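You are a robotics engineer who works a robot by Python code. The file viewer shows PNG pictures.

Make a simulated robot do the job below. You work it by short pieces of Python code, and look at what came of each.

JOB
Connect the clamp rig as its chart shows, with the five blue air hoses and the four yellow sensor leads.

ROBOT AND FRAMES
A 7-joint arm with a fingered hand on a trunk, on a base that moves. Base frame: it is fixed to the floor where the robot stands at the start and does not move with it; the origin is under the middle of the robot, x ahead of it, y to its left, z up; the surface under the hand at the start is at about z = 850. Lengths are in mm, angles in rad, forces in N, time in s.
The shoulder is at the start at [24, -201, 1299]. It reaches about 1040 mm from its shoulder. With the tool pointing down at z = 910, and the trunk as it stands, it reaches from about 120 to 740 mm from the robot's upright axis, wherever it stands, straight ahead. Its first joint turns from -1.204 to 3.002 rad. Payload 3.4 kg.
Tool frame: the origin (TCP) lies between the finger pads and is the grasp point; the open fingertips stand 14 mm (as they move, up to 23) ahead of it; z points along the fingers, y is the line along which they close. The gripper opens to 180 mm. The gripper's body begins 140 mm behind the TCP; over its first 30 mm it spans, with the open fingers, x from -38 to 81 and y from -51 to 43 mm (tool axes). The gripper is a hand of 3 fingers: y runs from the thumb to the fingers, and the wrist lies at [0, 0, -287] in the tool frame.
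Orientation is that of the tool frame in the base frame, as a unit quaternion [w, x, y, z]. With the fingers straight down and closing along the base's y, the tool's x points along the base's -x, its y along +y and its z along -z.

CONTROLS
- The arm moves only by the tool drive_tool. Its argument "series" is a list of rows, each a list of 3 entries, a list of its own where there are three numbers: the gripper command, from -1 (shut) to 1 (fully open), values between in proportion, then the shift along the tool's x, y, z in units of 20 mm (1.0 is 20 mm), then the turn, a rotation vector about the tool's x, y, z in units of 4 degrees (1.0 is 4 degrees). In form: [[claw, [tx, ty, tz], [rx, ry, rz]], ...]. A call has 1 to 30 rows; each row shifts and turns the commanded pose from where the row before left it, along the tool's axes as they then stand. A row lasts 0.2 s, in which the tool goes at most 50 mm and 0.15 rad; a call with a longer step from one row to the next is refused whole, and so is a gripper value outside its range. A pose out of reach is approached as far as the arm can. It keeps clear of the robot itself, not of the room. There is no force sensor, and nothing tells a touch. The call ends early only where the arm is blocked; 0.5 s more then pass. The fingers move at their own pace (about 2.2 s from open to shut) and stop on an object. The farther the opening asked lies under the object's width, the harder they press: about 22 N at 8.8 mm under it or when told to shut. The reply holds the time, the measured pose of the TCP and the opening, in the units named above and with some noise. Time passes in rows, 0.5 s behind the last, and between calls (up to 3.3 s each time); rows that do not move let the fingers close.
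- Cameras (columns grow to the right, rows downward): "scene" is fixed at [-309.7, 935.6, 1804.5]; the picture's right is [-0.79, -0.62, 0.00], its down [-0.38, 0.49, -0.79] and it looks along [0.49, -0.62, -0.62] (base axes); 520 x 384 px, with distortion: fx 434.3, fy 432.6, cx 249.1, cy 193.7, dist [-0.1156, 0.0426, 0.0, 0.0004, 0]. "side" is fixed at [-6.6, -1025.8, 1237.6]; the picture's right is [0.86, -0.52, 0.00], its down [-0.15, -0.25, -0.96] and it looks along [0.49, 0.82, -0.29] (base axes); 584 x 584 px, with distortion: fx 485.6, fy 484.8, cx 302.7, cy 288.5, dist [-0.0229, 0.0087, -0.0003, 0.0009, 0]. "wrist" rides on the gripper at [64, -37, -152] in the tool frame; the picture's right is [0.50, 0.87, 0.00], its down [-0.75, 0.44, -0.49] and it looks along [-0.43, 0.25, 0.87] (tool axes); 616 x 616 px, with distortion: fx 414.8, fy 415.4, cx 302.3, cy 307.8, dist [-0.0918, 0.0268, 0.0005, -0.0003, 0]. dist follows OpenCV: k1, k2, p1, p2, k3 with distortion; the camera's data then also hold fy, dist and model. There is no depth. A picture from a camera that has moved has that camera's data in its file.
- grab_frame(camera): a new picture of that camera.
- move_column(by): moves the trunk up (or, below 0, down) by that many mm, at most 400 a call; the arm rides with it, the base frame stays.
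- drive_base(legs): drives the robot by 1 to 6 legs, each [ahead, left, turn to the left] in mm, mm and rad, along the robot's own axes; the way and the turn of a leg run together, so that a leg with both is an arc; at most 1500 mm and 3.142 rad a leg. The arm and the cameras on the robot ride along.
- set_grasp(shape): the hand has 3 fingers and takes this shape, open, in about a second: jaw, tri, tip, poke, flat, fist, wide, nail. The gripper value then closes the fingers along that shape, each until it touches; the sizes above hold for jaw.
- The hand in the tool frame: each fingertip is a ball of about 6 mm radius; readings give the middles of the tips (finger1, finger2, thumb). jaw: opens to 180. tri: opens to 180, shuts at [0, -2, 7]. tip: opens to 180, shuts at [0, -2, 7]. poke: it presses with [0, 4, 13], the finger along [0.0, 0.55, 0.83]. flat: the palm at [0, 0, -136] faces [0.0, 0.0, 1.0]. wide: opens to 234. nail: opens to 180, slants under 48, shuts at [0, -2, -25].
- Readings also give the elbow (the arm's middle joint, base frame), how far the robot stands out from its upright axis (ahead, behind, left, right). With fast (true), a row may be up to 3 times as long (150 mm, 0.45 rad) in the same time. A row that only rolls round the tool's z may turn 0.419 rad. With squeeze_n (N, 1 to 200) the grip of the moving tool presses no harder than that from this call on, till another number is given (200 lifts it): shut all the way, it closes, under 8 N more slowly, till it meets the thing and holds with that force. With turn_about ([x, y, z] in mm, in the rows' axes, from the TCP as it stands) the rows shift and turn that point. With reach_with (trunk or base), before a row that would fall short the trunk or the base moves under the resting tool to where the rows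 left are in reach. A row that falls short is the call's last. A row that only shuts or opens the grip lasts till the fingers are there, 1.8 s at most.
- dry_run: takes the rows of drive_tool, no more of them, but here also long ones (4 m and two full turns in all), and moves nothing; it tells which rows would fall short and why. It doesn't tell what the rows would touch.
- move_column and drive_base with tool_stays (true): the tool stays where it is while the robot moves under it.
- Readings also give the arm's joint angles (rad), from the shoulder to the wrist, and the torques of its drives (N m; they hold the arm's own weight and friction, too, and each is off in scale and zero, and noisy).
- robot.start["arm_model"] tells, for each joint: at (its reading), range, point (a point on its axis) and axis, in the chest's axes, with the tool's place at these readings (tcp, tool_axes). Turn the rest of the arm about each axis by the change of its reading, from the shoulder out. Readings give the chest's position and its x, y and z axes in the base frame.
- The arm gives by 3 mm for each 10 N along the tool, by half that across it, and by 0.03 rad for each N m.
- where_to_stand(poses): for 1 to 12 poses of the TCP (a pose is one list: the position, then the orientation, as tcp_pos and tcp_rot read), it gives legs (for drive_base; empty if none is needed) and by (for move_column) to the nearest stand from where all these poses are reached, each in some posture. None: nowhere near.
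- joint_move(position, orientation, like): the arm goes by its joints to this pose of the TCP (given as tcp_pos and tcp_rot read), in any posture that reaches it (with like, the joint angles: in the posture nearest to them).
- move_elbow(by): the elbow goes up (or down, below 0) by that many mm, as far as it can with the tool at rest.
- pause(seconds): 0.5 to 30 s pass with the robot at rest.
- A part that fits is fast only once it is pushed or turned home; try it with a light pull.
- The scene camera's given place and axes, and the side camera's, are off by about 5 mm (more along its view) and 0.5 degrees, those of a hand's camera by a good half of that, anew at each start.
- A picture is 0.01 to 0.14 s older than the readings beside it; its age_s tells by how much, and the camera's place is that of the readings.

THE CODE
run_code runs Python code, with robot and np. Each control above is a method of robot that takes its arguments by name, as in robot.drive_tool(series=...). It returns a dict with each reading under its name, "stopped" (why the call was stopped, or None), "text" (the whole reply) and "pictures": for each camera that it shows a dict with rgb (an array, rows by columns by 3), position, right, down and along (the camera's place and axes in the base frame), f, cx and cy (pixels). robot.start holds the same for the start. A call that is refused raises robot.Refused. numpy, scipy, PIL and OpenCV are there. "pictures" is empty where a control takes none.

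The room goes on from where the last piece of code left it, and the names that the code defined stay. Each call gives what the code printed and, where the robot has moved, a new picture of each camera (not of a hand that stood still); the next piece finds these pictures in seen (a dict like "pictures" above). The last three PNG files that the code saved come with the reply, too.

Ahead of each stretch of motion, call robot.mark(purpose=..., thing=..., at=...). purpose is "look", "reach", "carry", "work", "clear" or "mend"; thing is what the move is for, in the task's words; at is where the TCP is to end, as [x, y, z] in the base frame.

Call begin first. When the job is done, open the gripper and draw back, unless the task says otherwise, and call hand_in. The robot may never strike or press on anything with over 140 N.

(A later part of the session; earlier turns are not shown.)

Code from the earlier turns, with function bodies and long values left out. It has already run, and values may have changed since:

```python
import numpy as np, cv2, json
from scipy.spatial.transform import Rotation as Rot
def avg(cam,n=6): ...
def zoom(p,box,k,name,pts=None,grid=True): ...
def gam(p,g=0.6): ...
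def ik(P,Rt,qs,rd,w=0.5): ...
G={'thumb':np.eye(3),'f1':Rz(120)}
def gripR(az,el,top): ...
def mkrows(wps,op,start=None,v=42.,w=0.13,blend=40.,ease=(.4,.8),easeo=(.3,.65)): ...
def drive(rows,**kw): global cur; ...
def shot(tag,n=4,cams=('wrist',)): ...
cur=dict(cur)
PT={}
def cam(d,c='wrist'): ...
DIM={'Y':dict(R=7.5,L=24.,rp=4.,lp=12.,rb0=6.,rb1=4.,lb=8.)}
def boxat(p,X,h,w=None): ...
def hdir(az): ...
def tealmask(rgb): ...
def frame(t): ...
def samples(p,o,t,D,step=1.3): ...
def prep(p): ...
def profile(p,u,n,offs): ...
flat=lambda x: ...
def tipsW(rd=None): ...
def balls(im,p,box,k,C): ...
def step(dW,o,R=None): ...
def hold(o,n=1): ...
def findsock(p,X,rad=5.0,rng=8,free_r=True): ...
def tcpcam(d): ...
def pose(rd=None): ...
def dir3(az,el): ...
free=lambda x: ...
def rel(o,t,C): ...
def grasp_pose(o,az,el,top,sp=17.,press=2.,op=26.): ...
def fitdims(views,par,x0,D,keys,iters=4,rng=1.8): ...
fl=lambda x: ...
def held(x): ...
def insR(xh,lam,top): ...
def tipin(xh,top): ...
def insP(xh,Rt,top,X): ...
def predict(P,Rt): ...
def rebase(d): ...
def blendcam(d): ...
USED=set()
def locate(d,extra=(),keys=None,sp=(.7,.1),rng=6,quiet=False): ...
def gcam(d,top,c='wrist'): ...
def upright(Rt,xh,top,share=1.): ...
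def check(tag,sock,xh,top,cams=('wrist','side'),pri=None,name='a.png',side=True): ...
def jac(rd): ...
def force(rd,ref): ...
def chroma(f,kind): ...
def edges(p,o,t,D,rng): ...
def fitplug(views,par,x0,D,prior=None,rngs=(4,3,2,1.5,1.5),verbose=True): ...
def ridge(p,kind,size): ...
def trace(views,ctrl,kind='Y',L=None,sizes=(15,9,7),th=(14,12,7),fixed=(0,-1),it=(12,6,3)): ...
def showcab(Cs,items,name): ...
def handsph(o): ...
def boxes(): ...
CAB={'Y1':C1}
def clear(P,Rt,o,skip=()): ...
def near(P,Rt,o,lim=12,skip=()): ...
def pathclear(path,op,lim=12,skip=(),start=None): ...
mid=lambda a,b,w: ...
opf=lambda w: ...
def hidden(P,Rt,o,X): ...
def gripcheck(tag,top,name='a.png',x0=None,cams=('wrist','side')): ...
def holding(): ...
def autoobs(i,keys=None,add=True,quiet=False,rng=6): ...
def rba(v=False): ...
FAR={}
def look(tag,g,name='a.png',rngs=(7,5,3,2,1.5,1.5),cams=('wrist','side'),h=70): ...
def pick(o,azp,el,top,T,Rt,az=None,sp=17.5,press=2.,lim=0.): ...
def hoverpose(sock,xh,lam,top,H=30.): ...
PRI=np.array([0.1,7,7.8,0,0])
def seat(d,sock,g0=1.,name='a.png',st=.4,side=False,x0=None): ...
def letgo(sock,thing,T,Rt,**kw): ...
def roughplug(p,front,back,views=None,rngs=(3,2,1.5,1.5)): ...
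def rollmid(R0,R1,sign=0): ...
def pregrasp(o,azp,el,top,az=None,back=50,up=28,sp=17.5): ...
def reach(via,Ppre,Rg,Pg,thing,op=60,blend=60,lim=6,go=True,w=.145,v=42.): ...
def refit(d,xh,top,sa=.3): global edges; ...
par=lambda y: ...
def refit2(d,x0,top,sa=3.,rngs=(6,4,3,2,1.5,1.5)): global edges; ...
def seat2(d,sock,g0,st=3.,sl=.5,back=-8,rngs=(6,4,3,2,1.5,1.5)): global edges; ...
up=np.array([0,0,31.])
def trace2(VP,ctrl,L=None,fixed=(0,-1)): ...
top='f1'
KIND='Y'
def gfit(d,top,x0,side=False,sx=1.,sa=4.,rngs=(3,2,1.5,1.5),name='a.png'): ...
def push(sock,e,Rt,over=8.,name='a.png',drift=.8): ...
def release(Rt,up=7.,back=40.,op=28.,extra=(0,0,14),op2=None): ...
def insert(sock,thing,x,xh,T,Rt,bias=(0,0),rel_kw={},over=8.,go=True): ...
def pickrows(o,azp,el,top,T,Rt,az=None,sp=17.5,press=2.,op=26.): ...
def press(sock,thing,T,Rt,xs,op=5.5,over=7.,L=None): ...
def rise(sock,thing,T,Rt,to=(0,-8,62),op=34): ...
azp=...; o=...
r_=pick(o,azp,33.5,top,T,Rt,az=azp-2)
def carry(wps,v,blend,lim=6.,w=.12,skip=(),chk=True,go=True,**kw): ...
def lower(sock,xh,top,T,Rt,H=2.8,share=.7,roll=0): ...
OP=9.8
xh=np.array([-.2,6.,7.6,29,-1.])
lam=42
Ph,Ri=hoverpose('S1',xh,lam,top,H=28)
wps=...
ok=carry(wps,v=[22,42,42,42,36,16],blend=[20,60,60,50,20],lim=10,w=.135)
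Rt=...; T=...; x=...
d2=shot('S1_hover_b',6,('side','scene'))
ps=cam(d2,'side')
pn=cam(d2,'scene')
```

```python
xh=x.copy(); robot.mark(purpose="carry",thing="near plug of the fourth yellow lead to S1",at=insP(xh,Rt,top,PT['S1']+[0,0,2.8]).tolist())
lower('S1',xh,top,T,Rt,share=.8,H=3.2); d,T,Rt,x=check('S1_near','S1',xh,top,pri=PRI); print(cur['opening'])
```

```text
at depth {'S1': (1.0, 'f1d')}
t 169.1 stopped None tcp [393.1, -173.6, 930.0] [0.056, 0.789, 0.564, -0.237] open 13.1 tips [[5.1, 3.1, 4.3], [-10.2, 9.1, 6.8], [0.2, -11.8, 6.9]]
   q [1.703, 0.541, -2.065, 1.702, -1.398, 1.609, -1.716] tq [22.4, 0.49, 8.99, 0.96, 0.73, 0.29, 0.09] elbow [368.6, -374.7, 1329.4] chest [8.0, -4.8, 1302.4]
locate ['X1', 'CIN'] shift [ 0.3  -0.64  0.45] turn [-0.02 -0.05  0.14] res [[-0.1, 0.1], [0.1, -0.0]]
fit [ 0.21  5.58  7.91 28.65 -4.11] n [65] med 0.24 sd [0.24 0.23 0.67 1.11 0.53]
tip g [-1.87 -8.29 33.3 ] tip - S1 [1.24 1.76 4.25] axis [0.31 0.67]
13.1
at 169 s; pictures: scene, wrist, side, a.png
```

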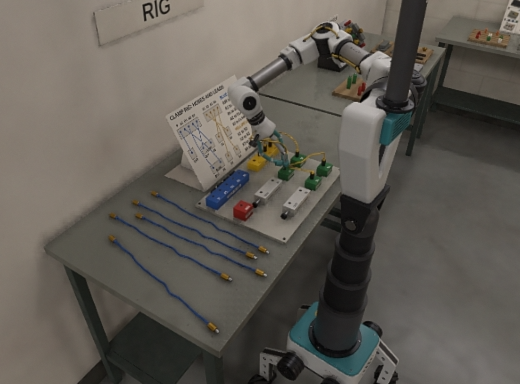

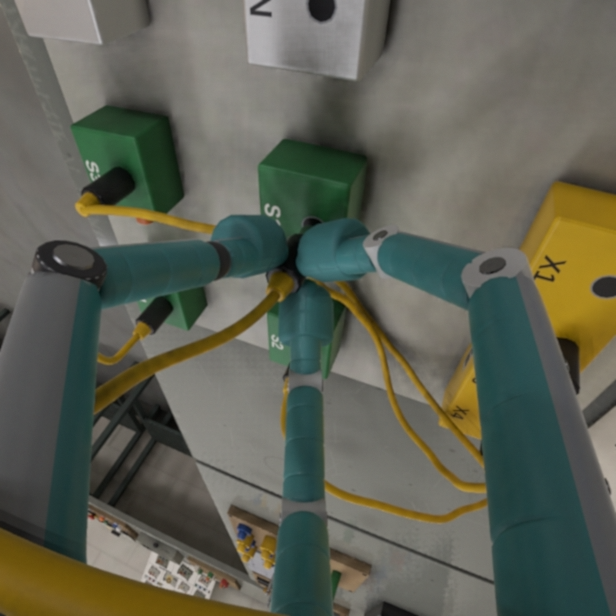

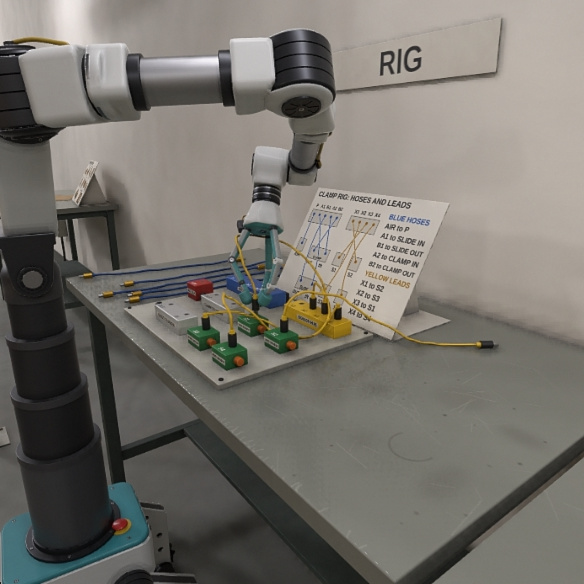

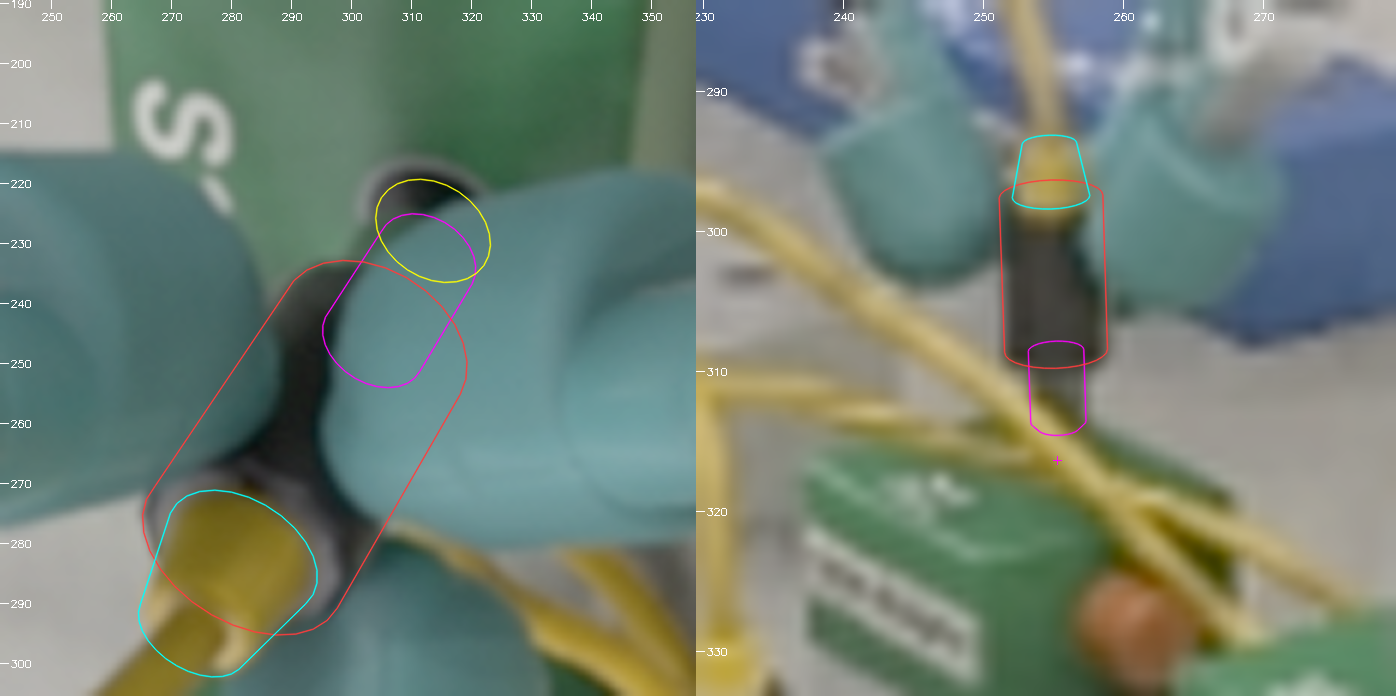

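```python
def push(sock,e,Rt,over=8.,name='a.png',drift=.8):
    ref=dict(cur); tot=e[2]+12+over
    ln=-Rt[:,2]*[1,1,0]; ln=ln/np.linalg.norm(ln)*drift
    rows=[step([-e[0],-e[1],-max(0,e[2]-1.5)*.5],OP,Rt)]; rest=tot-max(0,e[2]-1.5)*.5
    for w,dv in zip((.08,.14,.2,.22,.21,.15),(0,0,.15,.35,.3,.2)): rows.append(step(ln*dv+[0,0,-rest*w],OP,Rt))
    drive(rows); F=force(cur,ref); d=rebase(shot(sock+'_home',4,('wrist','side'))); T,Rt2,pc=locate(d); best=None
    for g0 in (.3,5.5):
        xs=seat(d,sock,g0,None,st=.4 if g0<1 else 3); sc=fitplug.n[0]
        if best is None or sc>best[0]*1.08: best=(sc,xs,g0)
    xs=seat(d,sock,best[2],name,st=.4 if best[2]<1 else 3)
    print('F',F,'gap %.2f'%xs[0],'tips',(T+np.array(cur['fingertips'])@Rt2.T-PT[sock])[:,2]); push.ref=ref; push.op=OP
    return d,T,Rt2,xs,F
r_=insert('S1',"fourth yellow lead's plug",x,x,T,Rt,bias=(-.2,-.55),over=5.5,go=False); d,T,Rt,xs,F=insert.last
```

```text
off [1.04 1.21 4.25]
t 171.2 stopped None tcp [394.9, -170.3, 912.1] [0.056, 0.788, 0.565, -0.237] open 10.9 tips [[1.4, -0.9, 3.8], [-3.4, 7.4, 5.1], [0.3, -9.1, 5.5]]
   q [1.67, 0.531, -2.072, 1.679, -1.421, 1.585, -1.719] tq [19.31, 2.43, 5.34, 1.41, -0.13, 1.12, 0.1] elbow [369.4, -373.1, 1318.2] chest [7.7, -2.0, 1301.7]
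locate ['X1', 'CIN'] shift [ 0.    0.15 -0.74] turn [ 0.04 -0.09  0.23] res [[-0.1, 0.1], [0.1, -0.1]]
fit [ 3.27  0.58 -0.19 -0.08  0.03] n [27] med 0.00 sd [0.63 0.27 0.39 0.09 0.1 ]
fit [ 6.26  0.51  0.72 -0.47 -0.01] n [58] med 0.25 sd [0.92 0.98 1.84 0.58 0.69]
fit [ 6.26  0.51  0.72 -0.47 -0.01] n [58] med 0.25 sd [0.92 0.98 1.84 0.58 0.69]
F [2.58 5.71 5.72] gap 6.26 tips [14.63 14.12 15.06]
STILL HOLDING
at 171 s; pictures: scene, wrist, side, a.png
```

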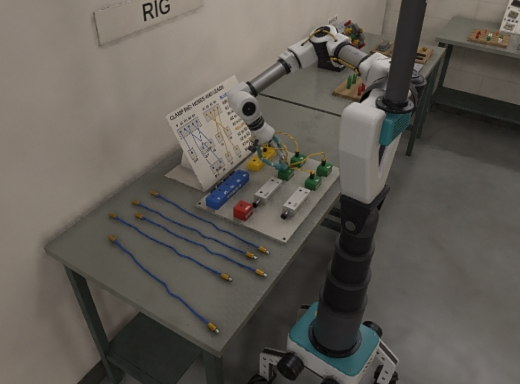

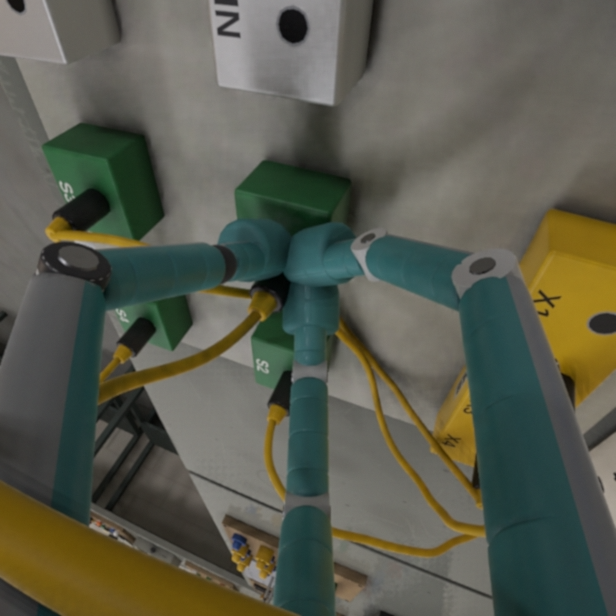

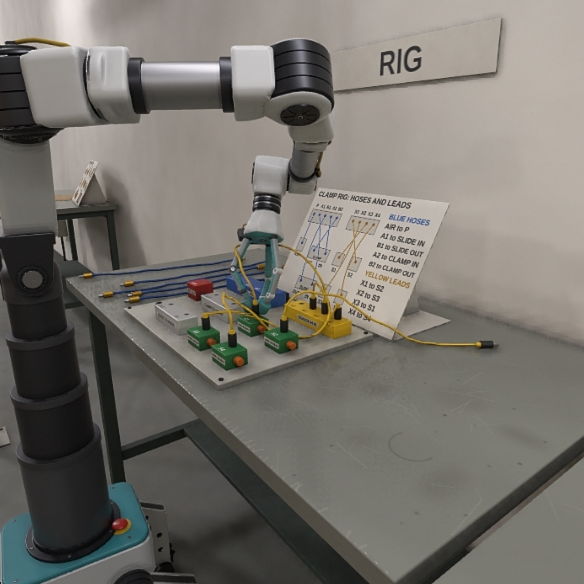

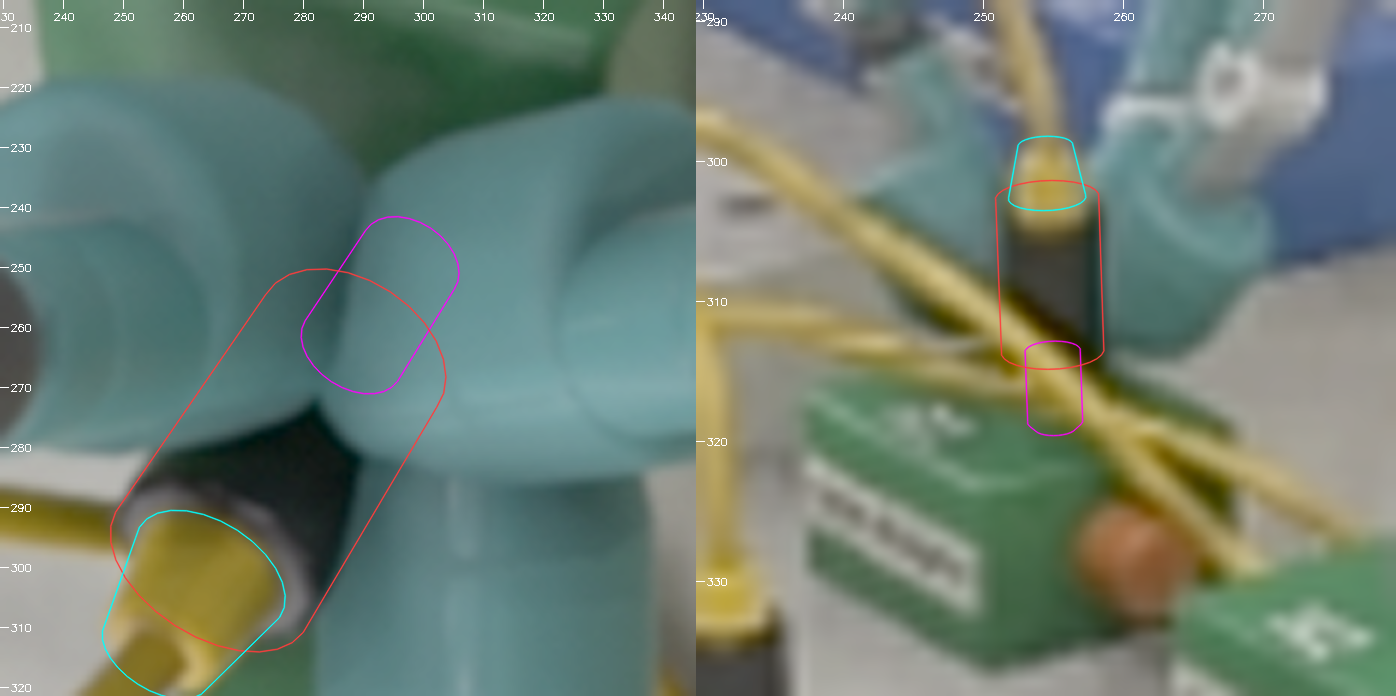

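```python
def tripod(sock,thing,T,Rt,xs,lam,purpose="mend",go=True,op=26,r1=(15,21)):
    L=DIM[KIND]['L']; t=np.array([np.radians(xs[1]),np.radians(xs[2]),-1.]); t/=np.linalg.norm(t); o=PT[sock]+[xs[3],xs[4],0]-t*xs[0]; back=o-L*t
    l0=np.degrees(np.arctan2(-Rt[1,2],-Rt[0,2])); R0=gripR(l0,90,top); Ru=gripR(lam,90,top); Pu=np.r_[(back[:2]+PT[sock][:2])/2,back[2]+14.5]
    Rm=Rot.from_euler('z',.12*((lam-l0+180)%360-180),degrees=True).as_matrix()@mid(Rt,R0,.3); Pm=o-18*t-Rm@G[top]@[0,7.5,7]
    rows=[step([0,0,1.],r1[0],Rt),step([0,0,3.],r1[1],Rt)]+mkrows([(Pm,Rm),(Pu,Ru)],op,start=(T-hdir(l0)*1.2+[0,0,3.],Rt),v=12,w=.135,blend=8,ease=(.5,))
    ds=[]
    for P_,R_ in mkrows.path:
        r_=op/2+6; tp=np.array([[.866*r_,r_/2,7],[-.866*r_,r_/2,7],[0,-r_,7]])@R_.T+P_-o; ds.append(np.linalg.norm(tp-np.outer(tp@t,t),axis=1).min().round(1))
    cl=pathclear(mkrows.path,op,12,skip=(sock,'hub','man') if 0 else ()); print(len(rows),'rows, tips from axis',ds,cl); dr=robot.dry_run(series=rows+[step([0,0,-15],op,Ru)])['text']
    if not go or 'every row is in reach' not in dr: print('NOT RUN',dr); return None
    robot.mark(purpose=purpose,thing="set three fingertips on the back of the %s in %s"%(thing,sock),at=Pu.tolist()); drive(rows)
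    d=rebase(shot(sock+'_tri',6,('wrist','side'))); T,Rt,pc=locate(d); xs=seat(d,sock,5,st=4,side=True,x0=[5.7,xs[1],xs[2],0,0]); print(T-PT[sock]); return d,T,Rt,xs
CAB.pop('Y4'); xs=np.array([5.7,1.,2.,-.3,0])
r_=tripod('S1',"fourth yellow lead's plug",T,Rt,xs,-15)
if r_: d,T,Rt,xs=r_
```

```text
12 rows, tips from axis [np.float64(15.4), np.float64(15.6), np.float64(15.3), np.float64(15.2), np.float64(15.3), np.float64(15.7), np.float64(16.4), np.float64(17.2), np.float64(17.8), np.float64(18.1)] {'S1': (3.5, 'f1d', 0), '~Y1': (6.7, 'f2d', 9)}
t 174.1 stopped None tcp [384.5, -183.3, 932.7] [-0.001, 0.991, 0.133, -0.002] open 25.9 tips [[16.7, 9.9, 6.4], [-16.8, 10.5, 7.7], [0.8, -19.2, 6.8]]
   q [1.752, 0.949, -2.023, 2.087, -1.641, 1.255, -0.712] tq [17.55, -1.67, 8.38, 1.35, 0.78, -0.08, 0.15] elbow [269.5, -494.2, 1335.6] chest [5.6, -5.3, 1307.4]
locate ['CIN'] shift [ 0.75  0.01 -0.23] turn [0.03 0.02 0.02] res [[0.0, -0.0]]
fit [5.14 2.24 2.47 0.16 0.72] n [132, 16] med 0.20 sd [0.87 0.47 0.5  0.28 0.3 ]
[-1.6  -2.16 40.05]
at 174 s; pictures: scene, wrist, side, a.png
```

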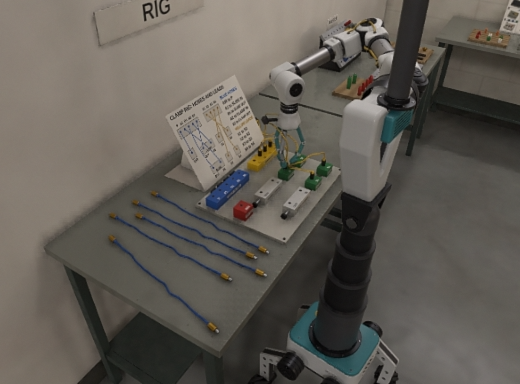

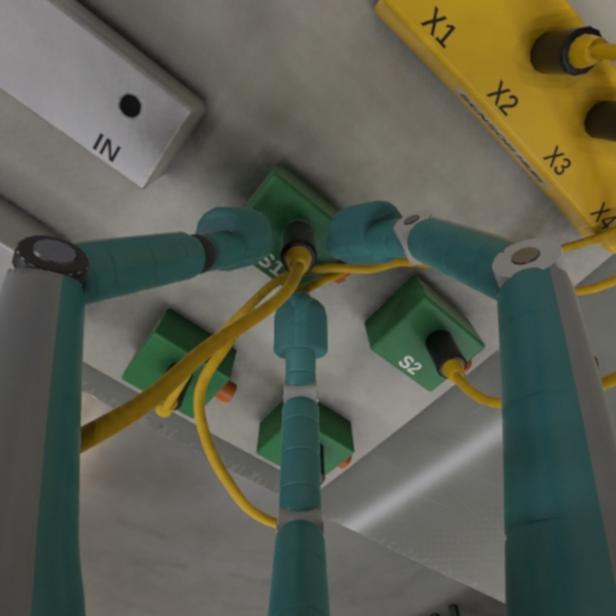

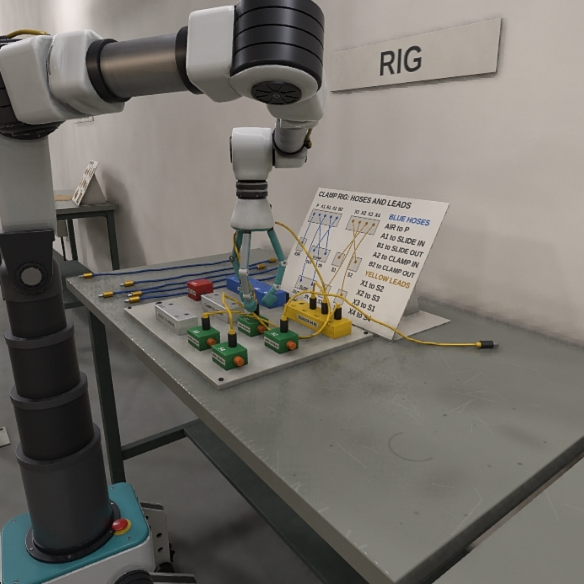

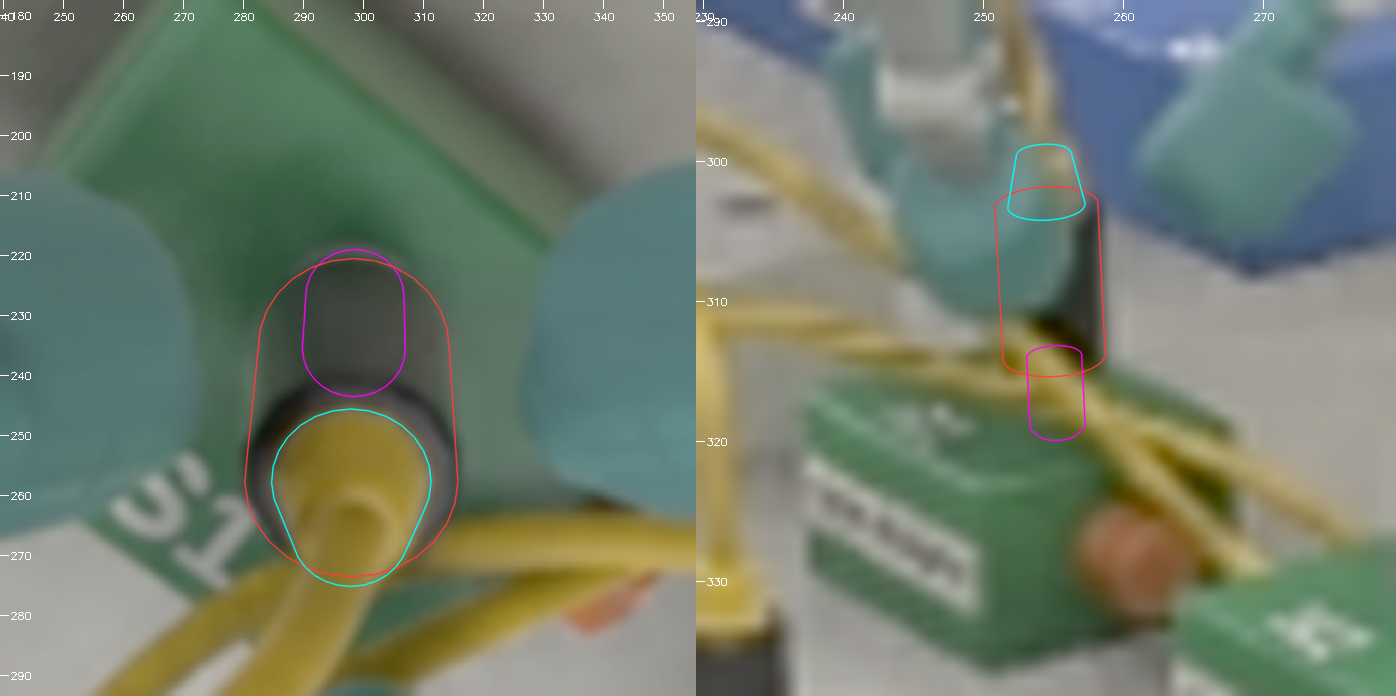

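```python
xs[0]=5.7; d,T,Rt=press('S1',"fourth yellow lead's plug",T,Rt,xs)
d2=shot('S1_press_b',6,('side','scene')); ps=cam(d2,'side'); pn=cam(d2,'scene')
zoom(gam(ps,.8),(210,180,370,350),7,'b.png'); zoom(gam(pn,.7),(235,85,345,185),11,'c.png')
```

```text
t 176.6 stopped None tcp [386.3, -180.8, 929.2] [-0.002, 0.991, 0.133, -0.001] open 7.6 tips [[6.5, 3.5, 6.0], [-7.6, 4.7, 6.2], [0.8, -7.0, 7.3]]
   q [1.738, 0.939, -2.018, 2.075, -1.644, 1.248, -0.712] tq [11.83, -0.48, 3.92, 1.32, -0.18, -0.02, 0.09] elbow [274.0, -496.2, 1333.3] chest [5.0, -4.7, 1309.3]
locate ['CIN'] shift [ 0.96  1.1  -0.24] turn [ 0.07 -0.02  0.02] res [[-0.0, -0.0]]
fit [-2.94  0.39  0.48 -0.03  0.08] n [15, 11] med 0.00 sd [0.86 0.89 0.82 0.23 0.24]
F [ 0.33  0.28 14.9 ] TCP [ 0.69  1.21 36.6 ] tips [30.58 30.39 29.33]
at 177 s; pictures: scene, wrist, side, a.png, b.png, c.png
```

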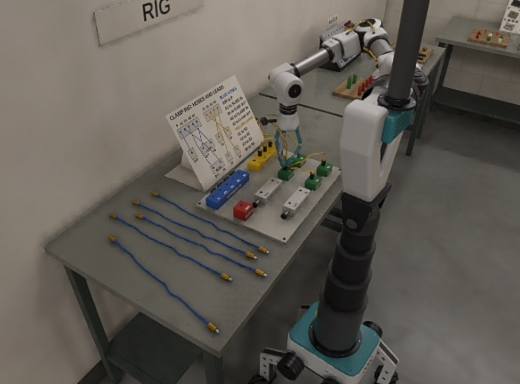

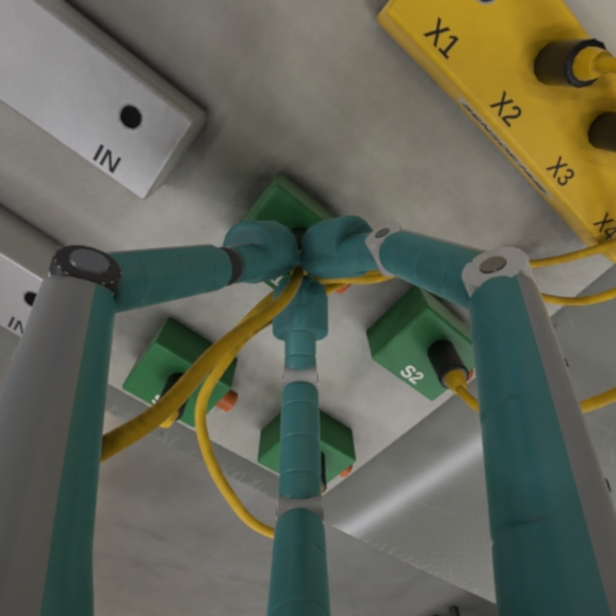

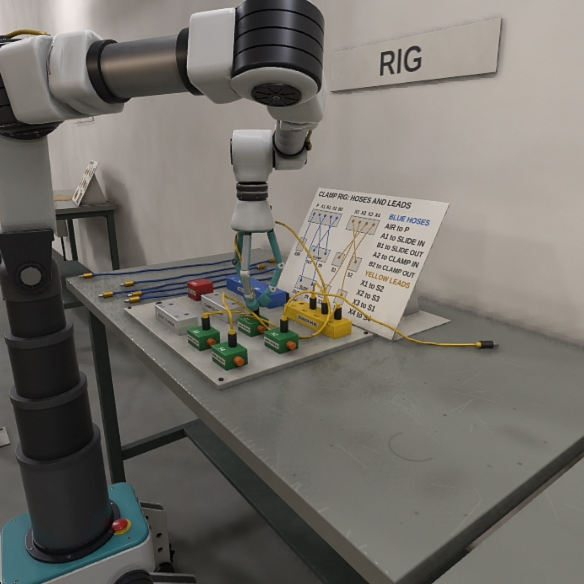

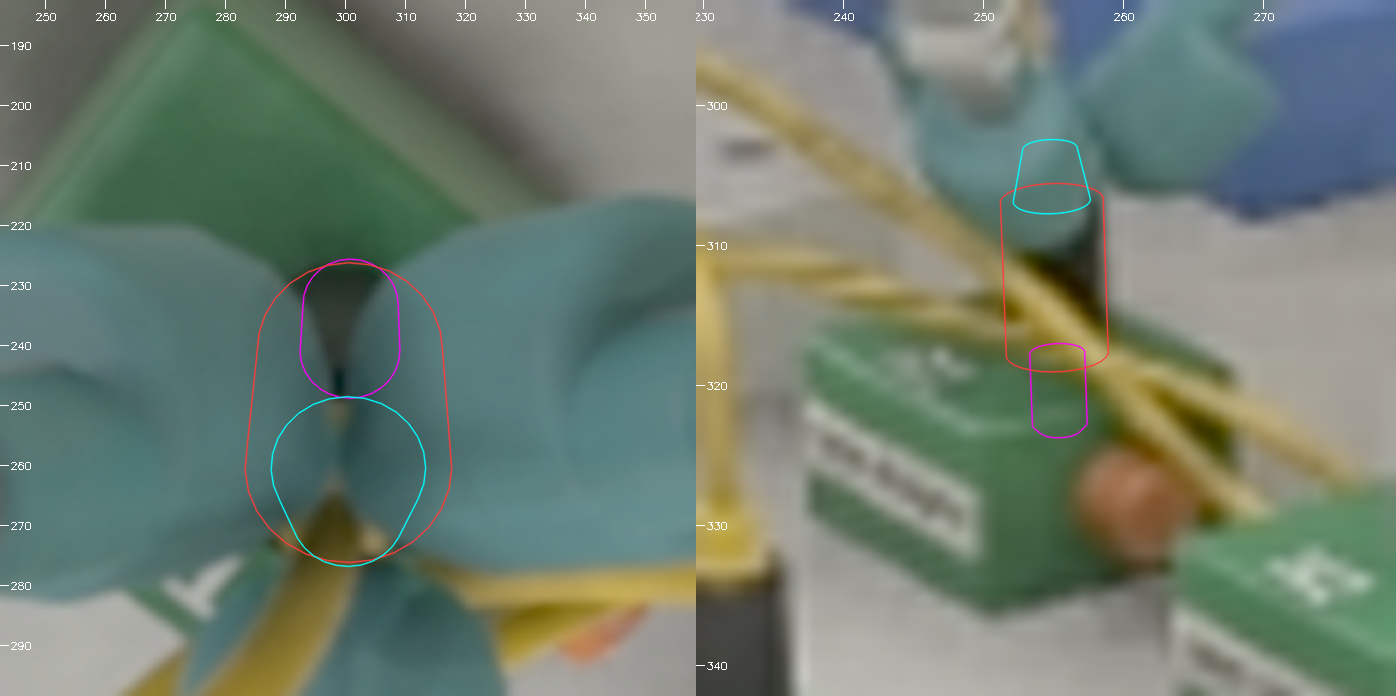

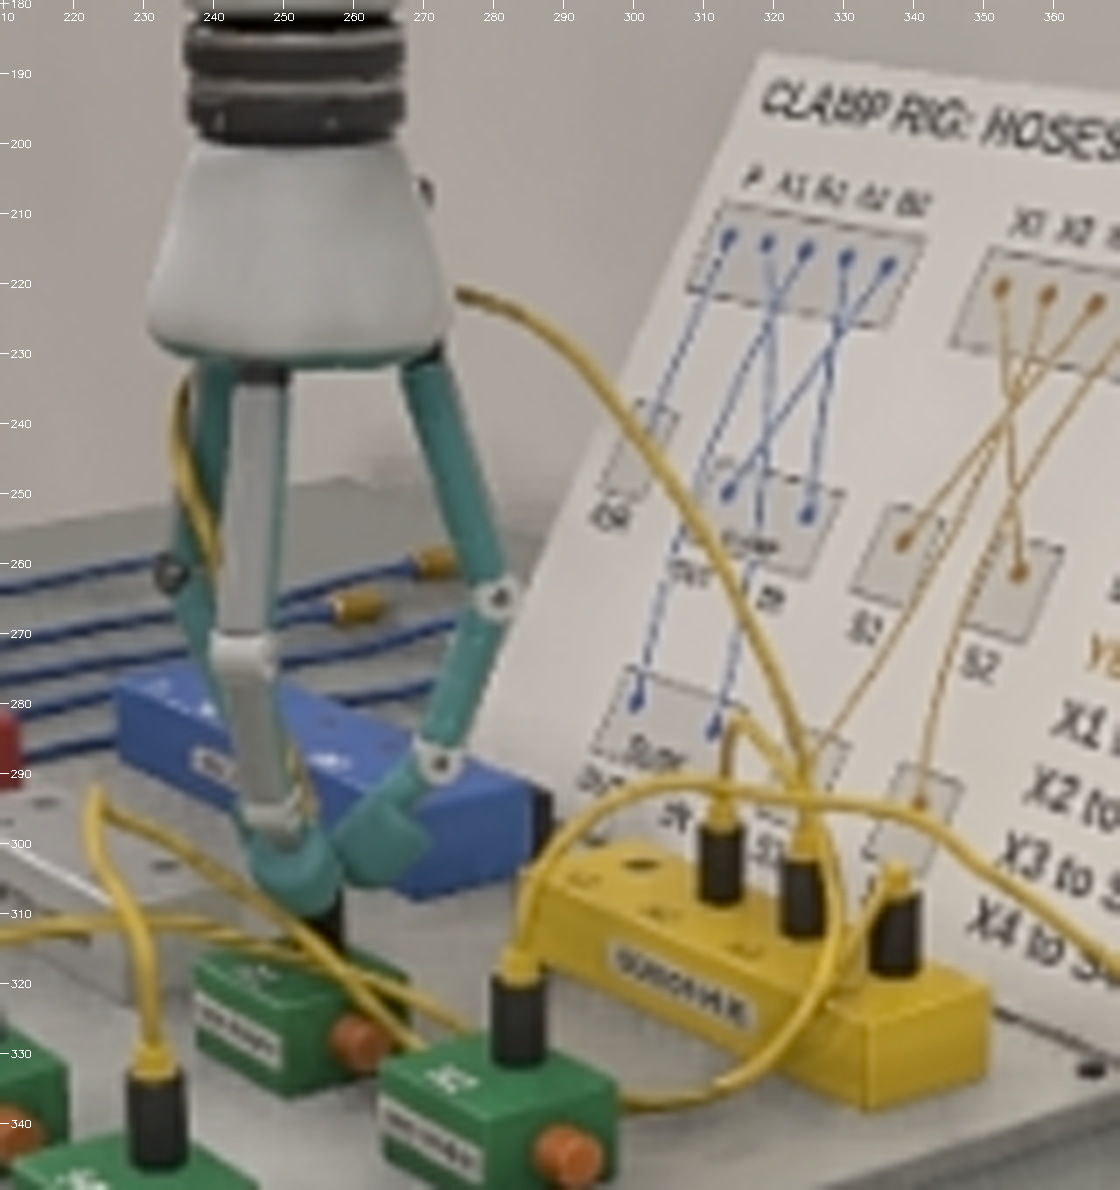

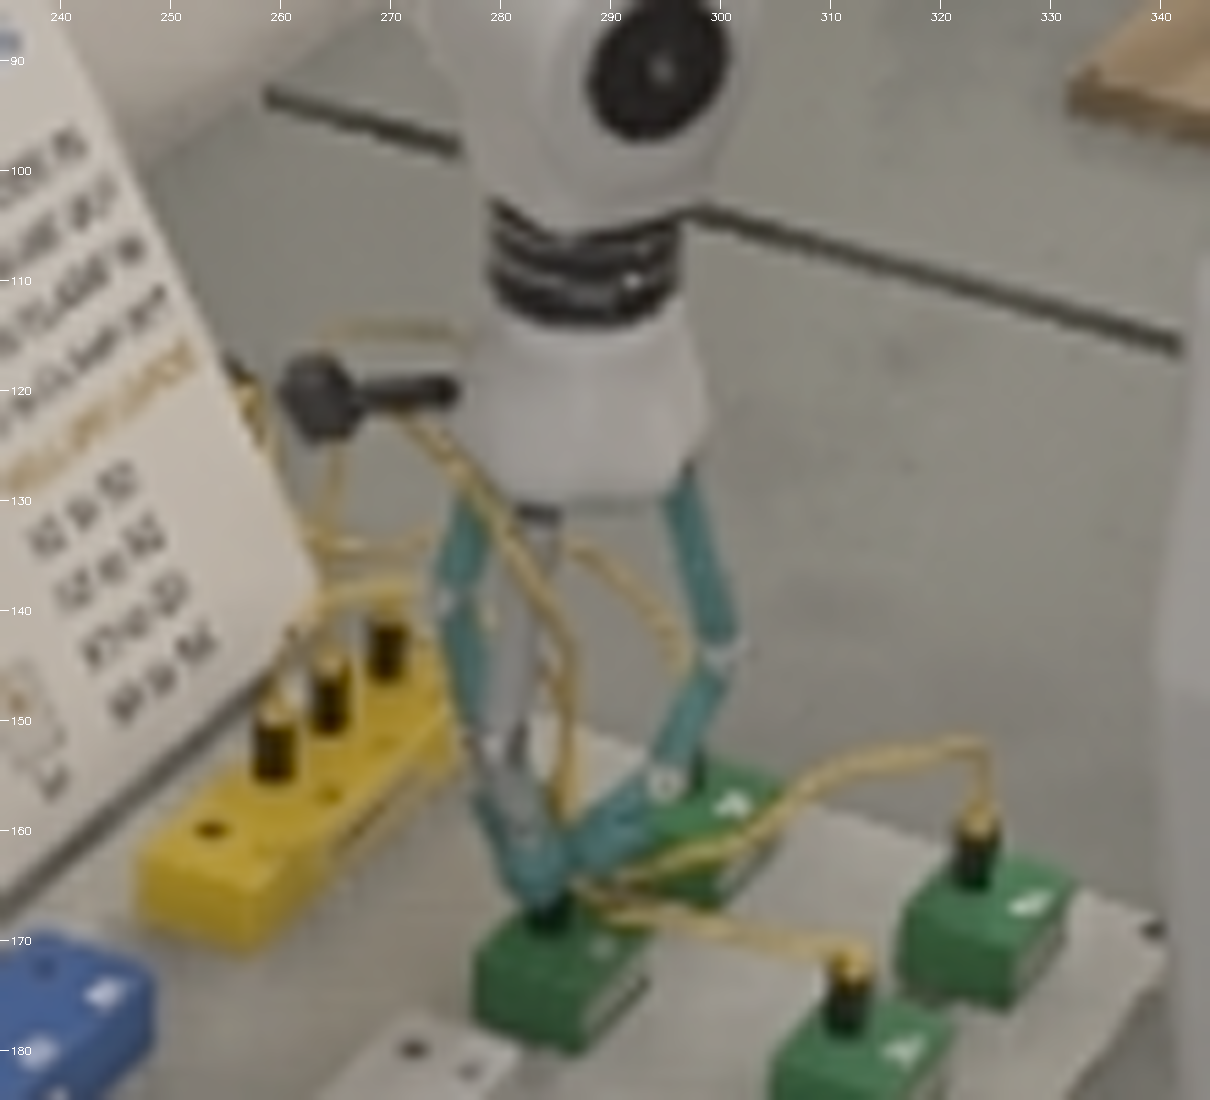

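```python
USED.add('S1'); xf=fitplug([ps],fl,FAR['Y3'],DIM['Y'],rngs=(2,1.5)); o,t=fl(FAR['Y3']); azp=FAR['Y3'][2]
for da in (0,5,8,11,14):
  for el in (32,35):
    Ppre,Rg,Pg=pregrasp(o,azp,el,top,az=azp+da); print(da,el,near(Pg,Rg,26,30,skip=('table',)),near(Ppre,Rg,60,30),ik(Pg,Rg,[1,1.1,-1.4,1.3,-1.5,.5,-1.8],cur)[0].round(2))
```

```text
fit [ 747.62 -474.43  -31.49] n [35] med 0.09 sd [1.09 1.48 5.65]
0 32 {'chart': (-3.4, 'cam'), '~Y3': (9.9, 'thd')} {'chart': (-0.3, 'thp')} [ 1.46  0.89 -2.04  1.43 -2.85  0.88 -0.21]
0 35 {'chart': (-5.1, 'cam'), '~Y3': (9.8, 'thd')} {'chart': (0.7, 'thp')} [ 1.    0.97 -1.3   1.43 -2.85  0.91 -0.67]
5 32 {'chart': (6.4, 'cam'), '~Y3': (8.9, 'thd')} {'chart': (6.5, 'thp')} [ 1.72  0.71 -2.56  1.44 -2.85  0.76  0.16]
5 35 {'chart': (5.0, 'cam'), '~Y3': (8.8, 'thd')} {'chart': (8.2, 'thp')} [ 0.87  1.   -1.12  1.44 -2.84  0.82 -0.83]
8 32 {'~Y3': (8.3, 'thd'), 'chart': (12.6, 'cam')} {'chart': (12.5, 'thp')} [ 1.01  1.04 -1.35  1.44 -2.85  0.73 -0.71]
8 35 {'~Y3': (8.2, 'thd'), 'chart': (11.2, 'cam')} {'chart': (14.1, 'thp')} [ 0.84  1.02 -1.09  1.43 -2.81  0.76 -0.89]
11 32 {'~Y3': (7.6, 'thd'), 'chart': (18.8, 'cam')} {'chart': (19.0, 'thp')} [ 0.31  0.72 -0.17  1.44 -2.85  0.73 -1.56]
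11 35 {'~Y3': (7.6, 'thd'), 'chart': (17.4, 'cam')} {'chart': (20.5, 'thp')} [ 0.81  1.03 -1.06  1.42 -2.77  0.69 -0.97]
14 32 {'~Y3': (7.0, 'thd'), 'chart': (25.1, 'cam')} {'chart': (25.5, 'thm')} [ 0.7   1.03 -0.93  1.44 -2.84  0.62 -1.  ]
14 35 {'~Y3': (6.9, 'thd'), 'chart': (23.7, 'cam')} {'chart': (26.7, 'thm')} [ 0.79  1.05 -1.03  1.41 -2.72  0.62 -1.05]
at 177 s; pictures: none, as the robot has not moved
```

```python
P1=T+[62,-100,112]; R1=gripR(-28,84,top)
robot.mark(purpose="clear",thing="fourth yellow lead's plug in S1",at=P1.tolist())
rows=[step([0,0,4],push.op,Rt),step([0,0,4],20,Rt)]+mkrows([(T+[3,-3,26],Rt),(T+[28,-38,62],gripR(-24,89,top)),(P1,R1)],30,start=(T+[0,0,2],Rt),v=[14,24,32],blend=[10,25])
print(pathclear(mkrows.path,30,15)); drive(rows)
d=rebase(shot('S1_left',6,('wrist','side','scene'))); T,Rt,pc=locate(d); ps=cam(d,'side'); pn=cam(d,'scene'); pw=pc
xs=seat(d,'S1',0,'a.png',side=True)
zoom(gam(ps,.8),(210,180,370,350),7,'b.png'); zoom(gam(pn,.7),(235,85,345,185),11,'c.png')
```

```text
{'plugS1': (7.8, 'f2d', 0), '~Y1': (4.1, 'f2d', 0), '~Y2': (14.9, 'f2d', 0)}
t 179.8 stopped None tcp [449.3, -281.6, 1042.4] [0.026, 0.998, 0.018, 0.045] open 28.7 tips [[18.5, 10.7, 8.3], [-17.4, 10.9, 8.1], [-0.3, -22.3, 8.3]]
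   q [1.92, 1.15, -1.918, 1.99, -1.566, 1.461, -0.787] tq [15.92, -4.24, 9.51, 0.62, 0.6, -0.14, 0.14] elbow [200.4, -541.5, 1366.3] chest [5.2, -6.7, 1313.4]
locate ['X1'] shift [ 0.32 -0.22 -0.04] turn [0.01 0.02 0.02] res [[0.0, -0.0]]
fit [ 0.81 -0.05 -0.42  0.04  0.08] n [93, 27] med 0.18 sd [0.46 0.33 0.29 0.09 0.09]
at 180 s; pictures: scene, wrist, side, a.png, b.png, c.png
```

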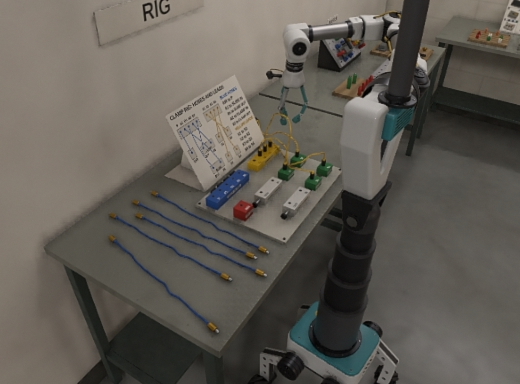

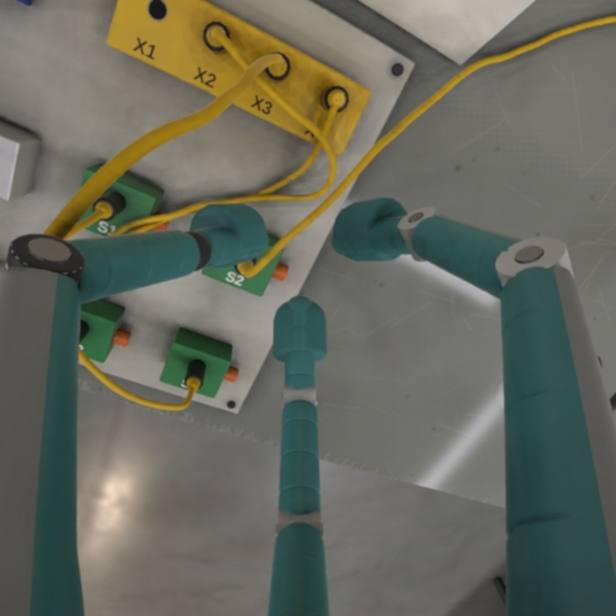

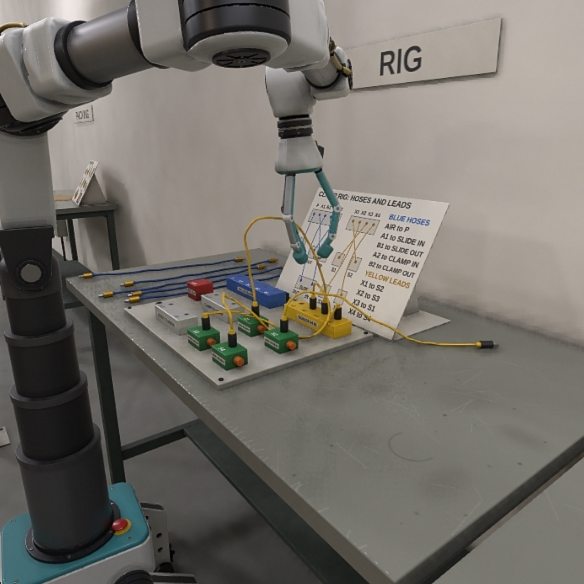

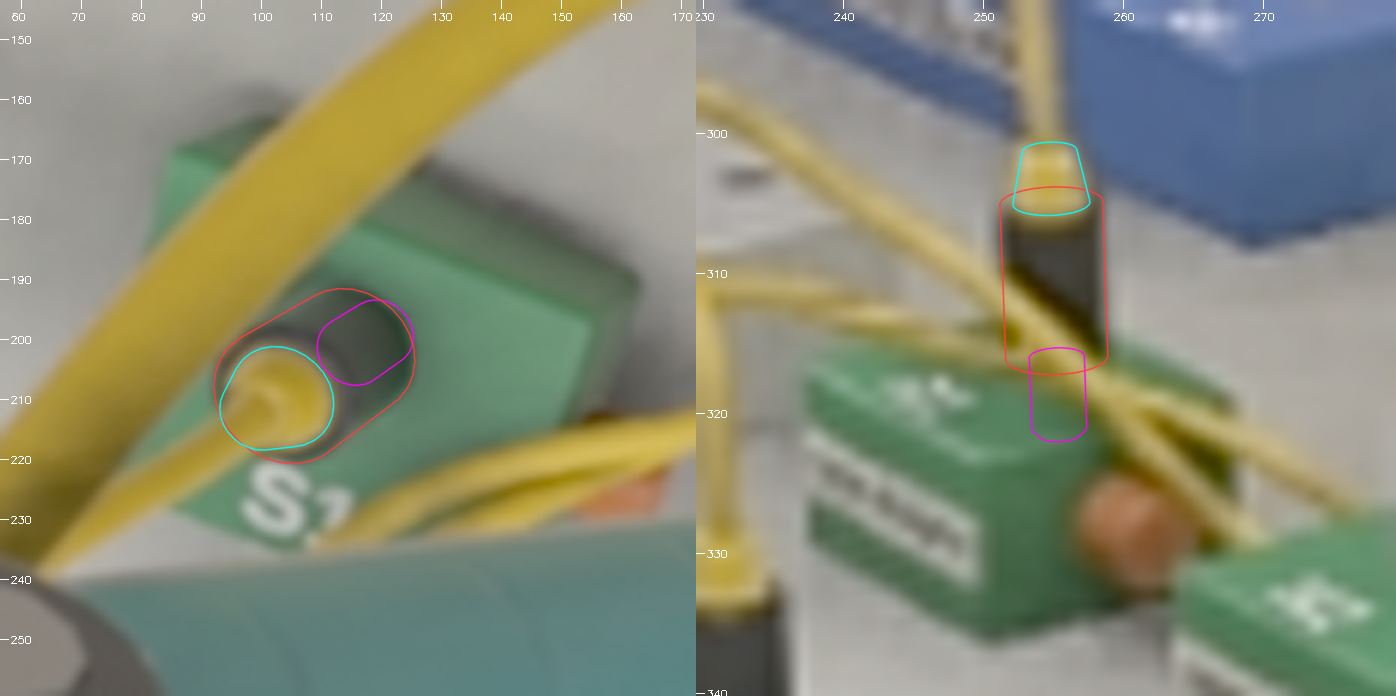

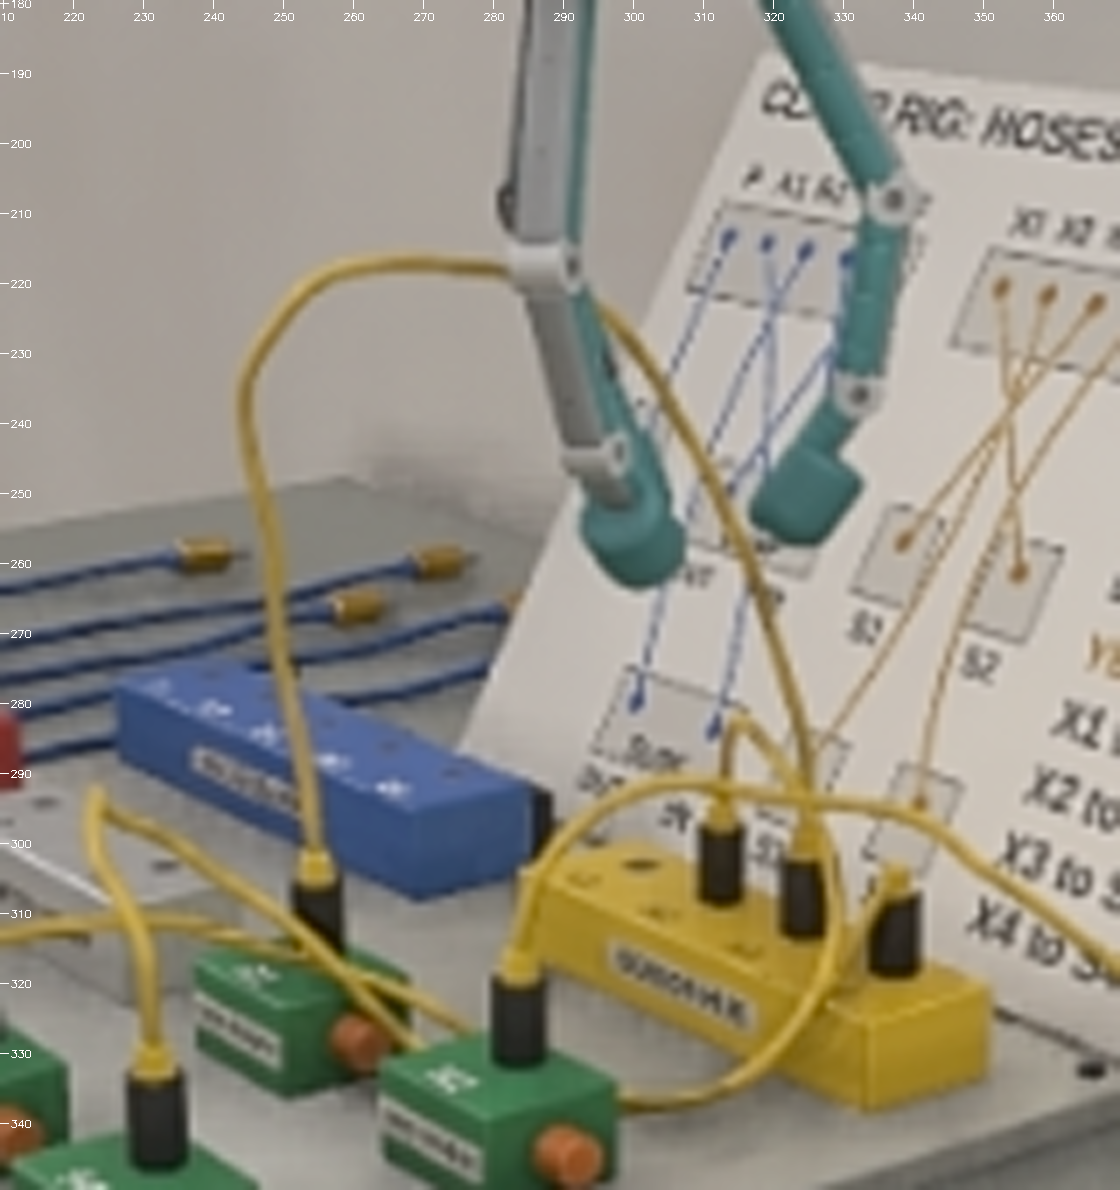

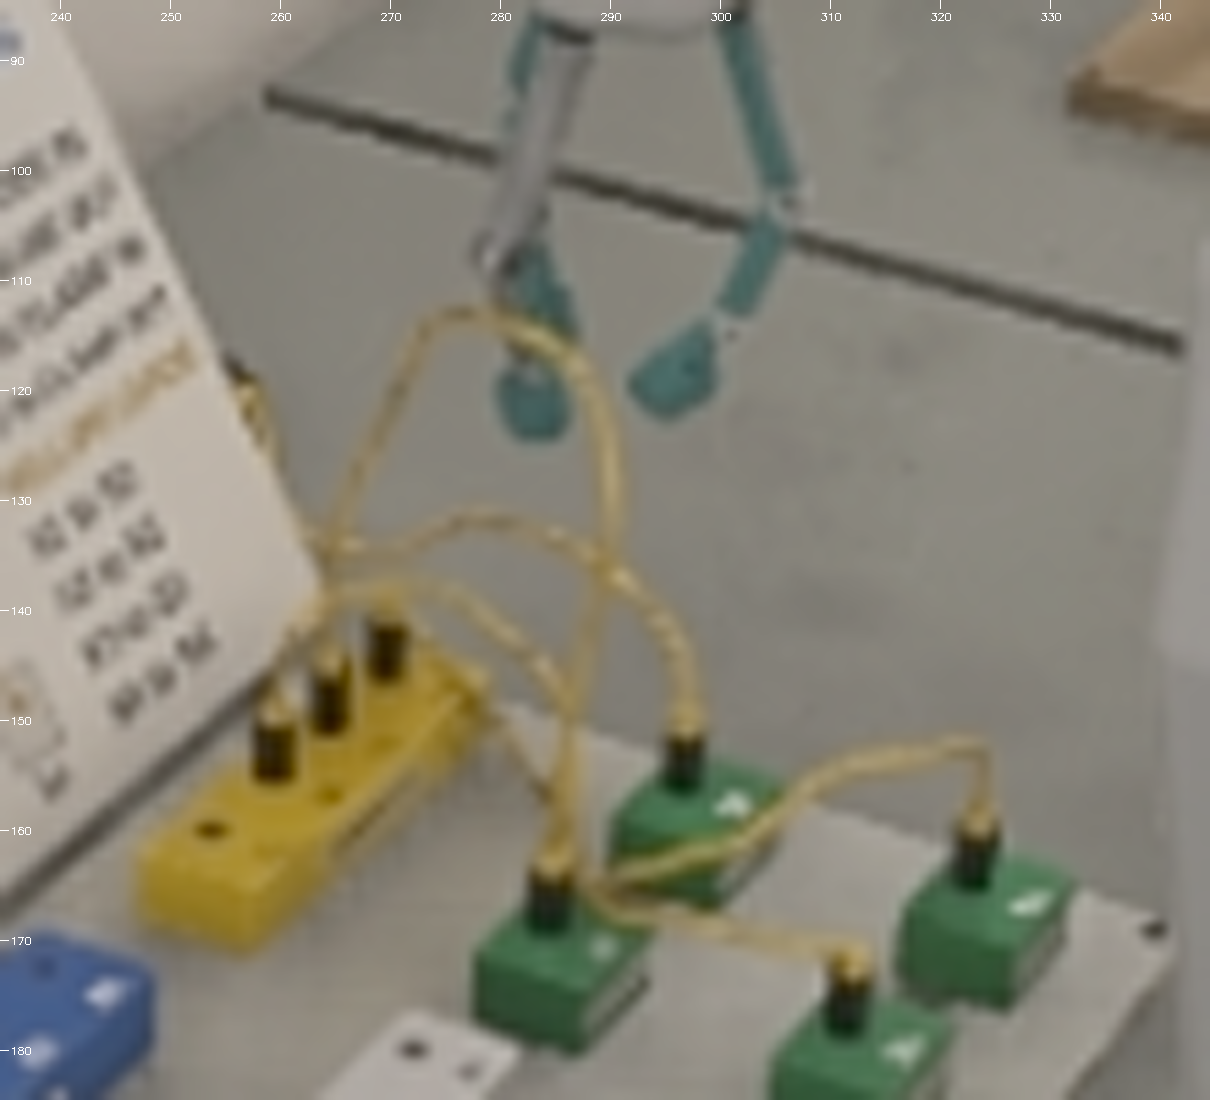

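```python
C4=trace2([(ps,[(252,285),(249,262),(245,240),(248,226),(257,218),(270,217),(283,219),(297,224),(310,245),(320,270),(324,286)]),(pn,[(265,132),(270,121),(275,113),(282,114),(288,120),(290,131),(288,145),(286,158)]),(pw,[(255,68),(225,100),(170,130),(120,165),(75,210),(70,232),(90,220)])],
  [PT['X3']+up,[510,-228,985],[490,-210,1045],[450,-195,1085],[400,-185,1085],[375,-180,1045],[380,-180,985],PT['S1']+up],L=423)
CAB['Y4']=C4; print(C4[::12].round())
o,t=fl(FAR['Y3']); azp=FAR['Y3'][2]; azh=azp+9
Ppre,Rg,Pg=pregrasp(o,azp,32,top,az=azh); T,Rt=pose()
via=[(np.array([530,-390,1030.]),mid(Rt,Rg,.4)),(np.array([630,-445,968.]),mid(Rt,Rg,.9))]
ok=reach(via,Ppre,Rg,Pg,"far plug of the third yellow lead",op=lambda w:np.interp(w,[0,.5],[30,52]),go=False)
```

```text
length 430.0 cost 42
[[ 518. -237.  924.]
 [ 515. -231.  967.]
 [ 502. -229. 1008.]
 [ 484. -225. 1048.]
 [ 461. -215. 1081.]
 [ 420. -200. 1097.]
 [ 383. -187. 1085.]
 [ 371. -178. 1049.]
 [ 374. -177. 1006.]
 [ 382. -180.  963.]]
10 rows {'~Y4': (7.7, 'thm', 0), 'chart': (16.2, 'thp', 9)}
at the plug {'~Y3': (8.1, 'thd'), 'chart': (14.7, 'cam')}
NOT RUN would fall short: row 11 (row 11: joint 5 at its end (1 is at the shoulder); short by 35.0 mm and 0.017 rad; another posture of the arm reaches the last pose; with reach_with the robot looks for a place from which the rows are in reach)
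fingertips at the last pose, as now bent (base frame): [[746.0, -472.0, 881.0], [723.0, -484.0, 854.0], [736.0, -449.0, 853.0]]
at 180 s; pictures: scene, wrist, side
```

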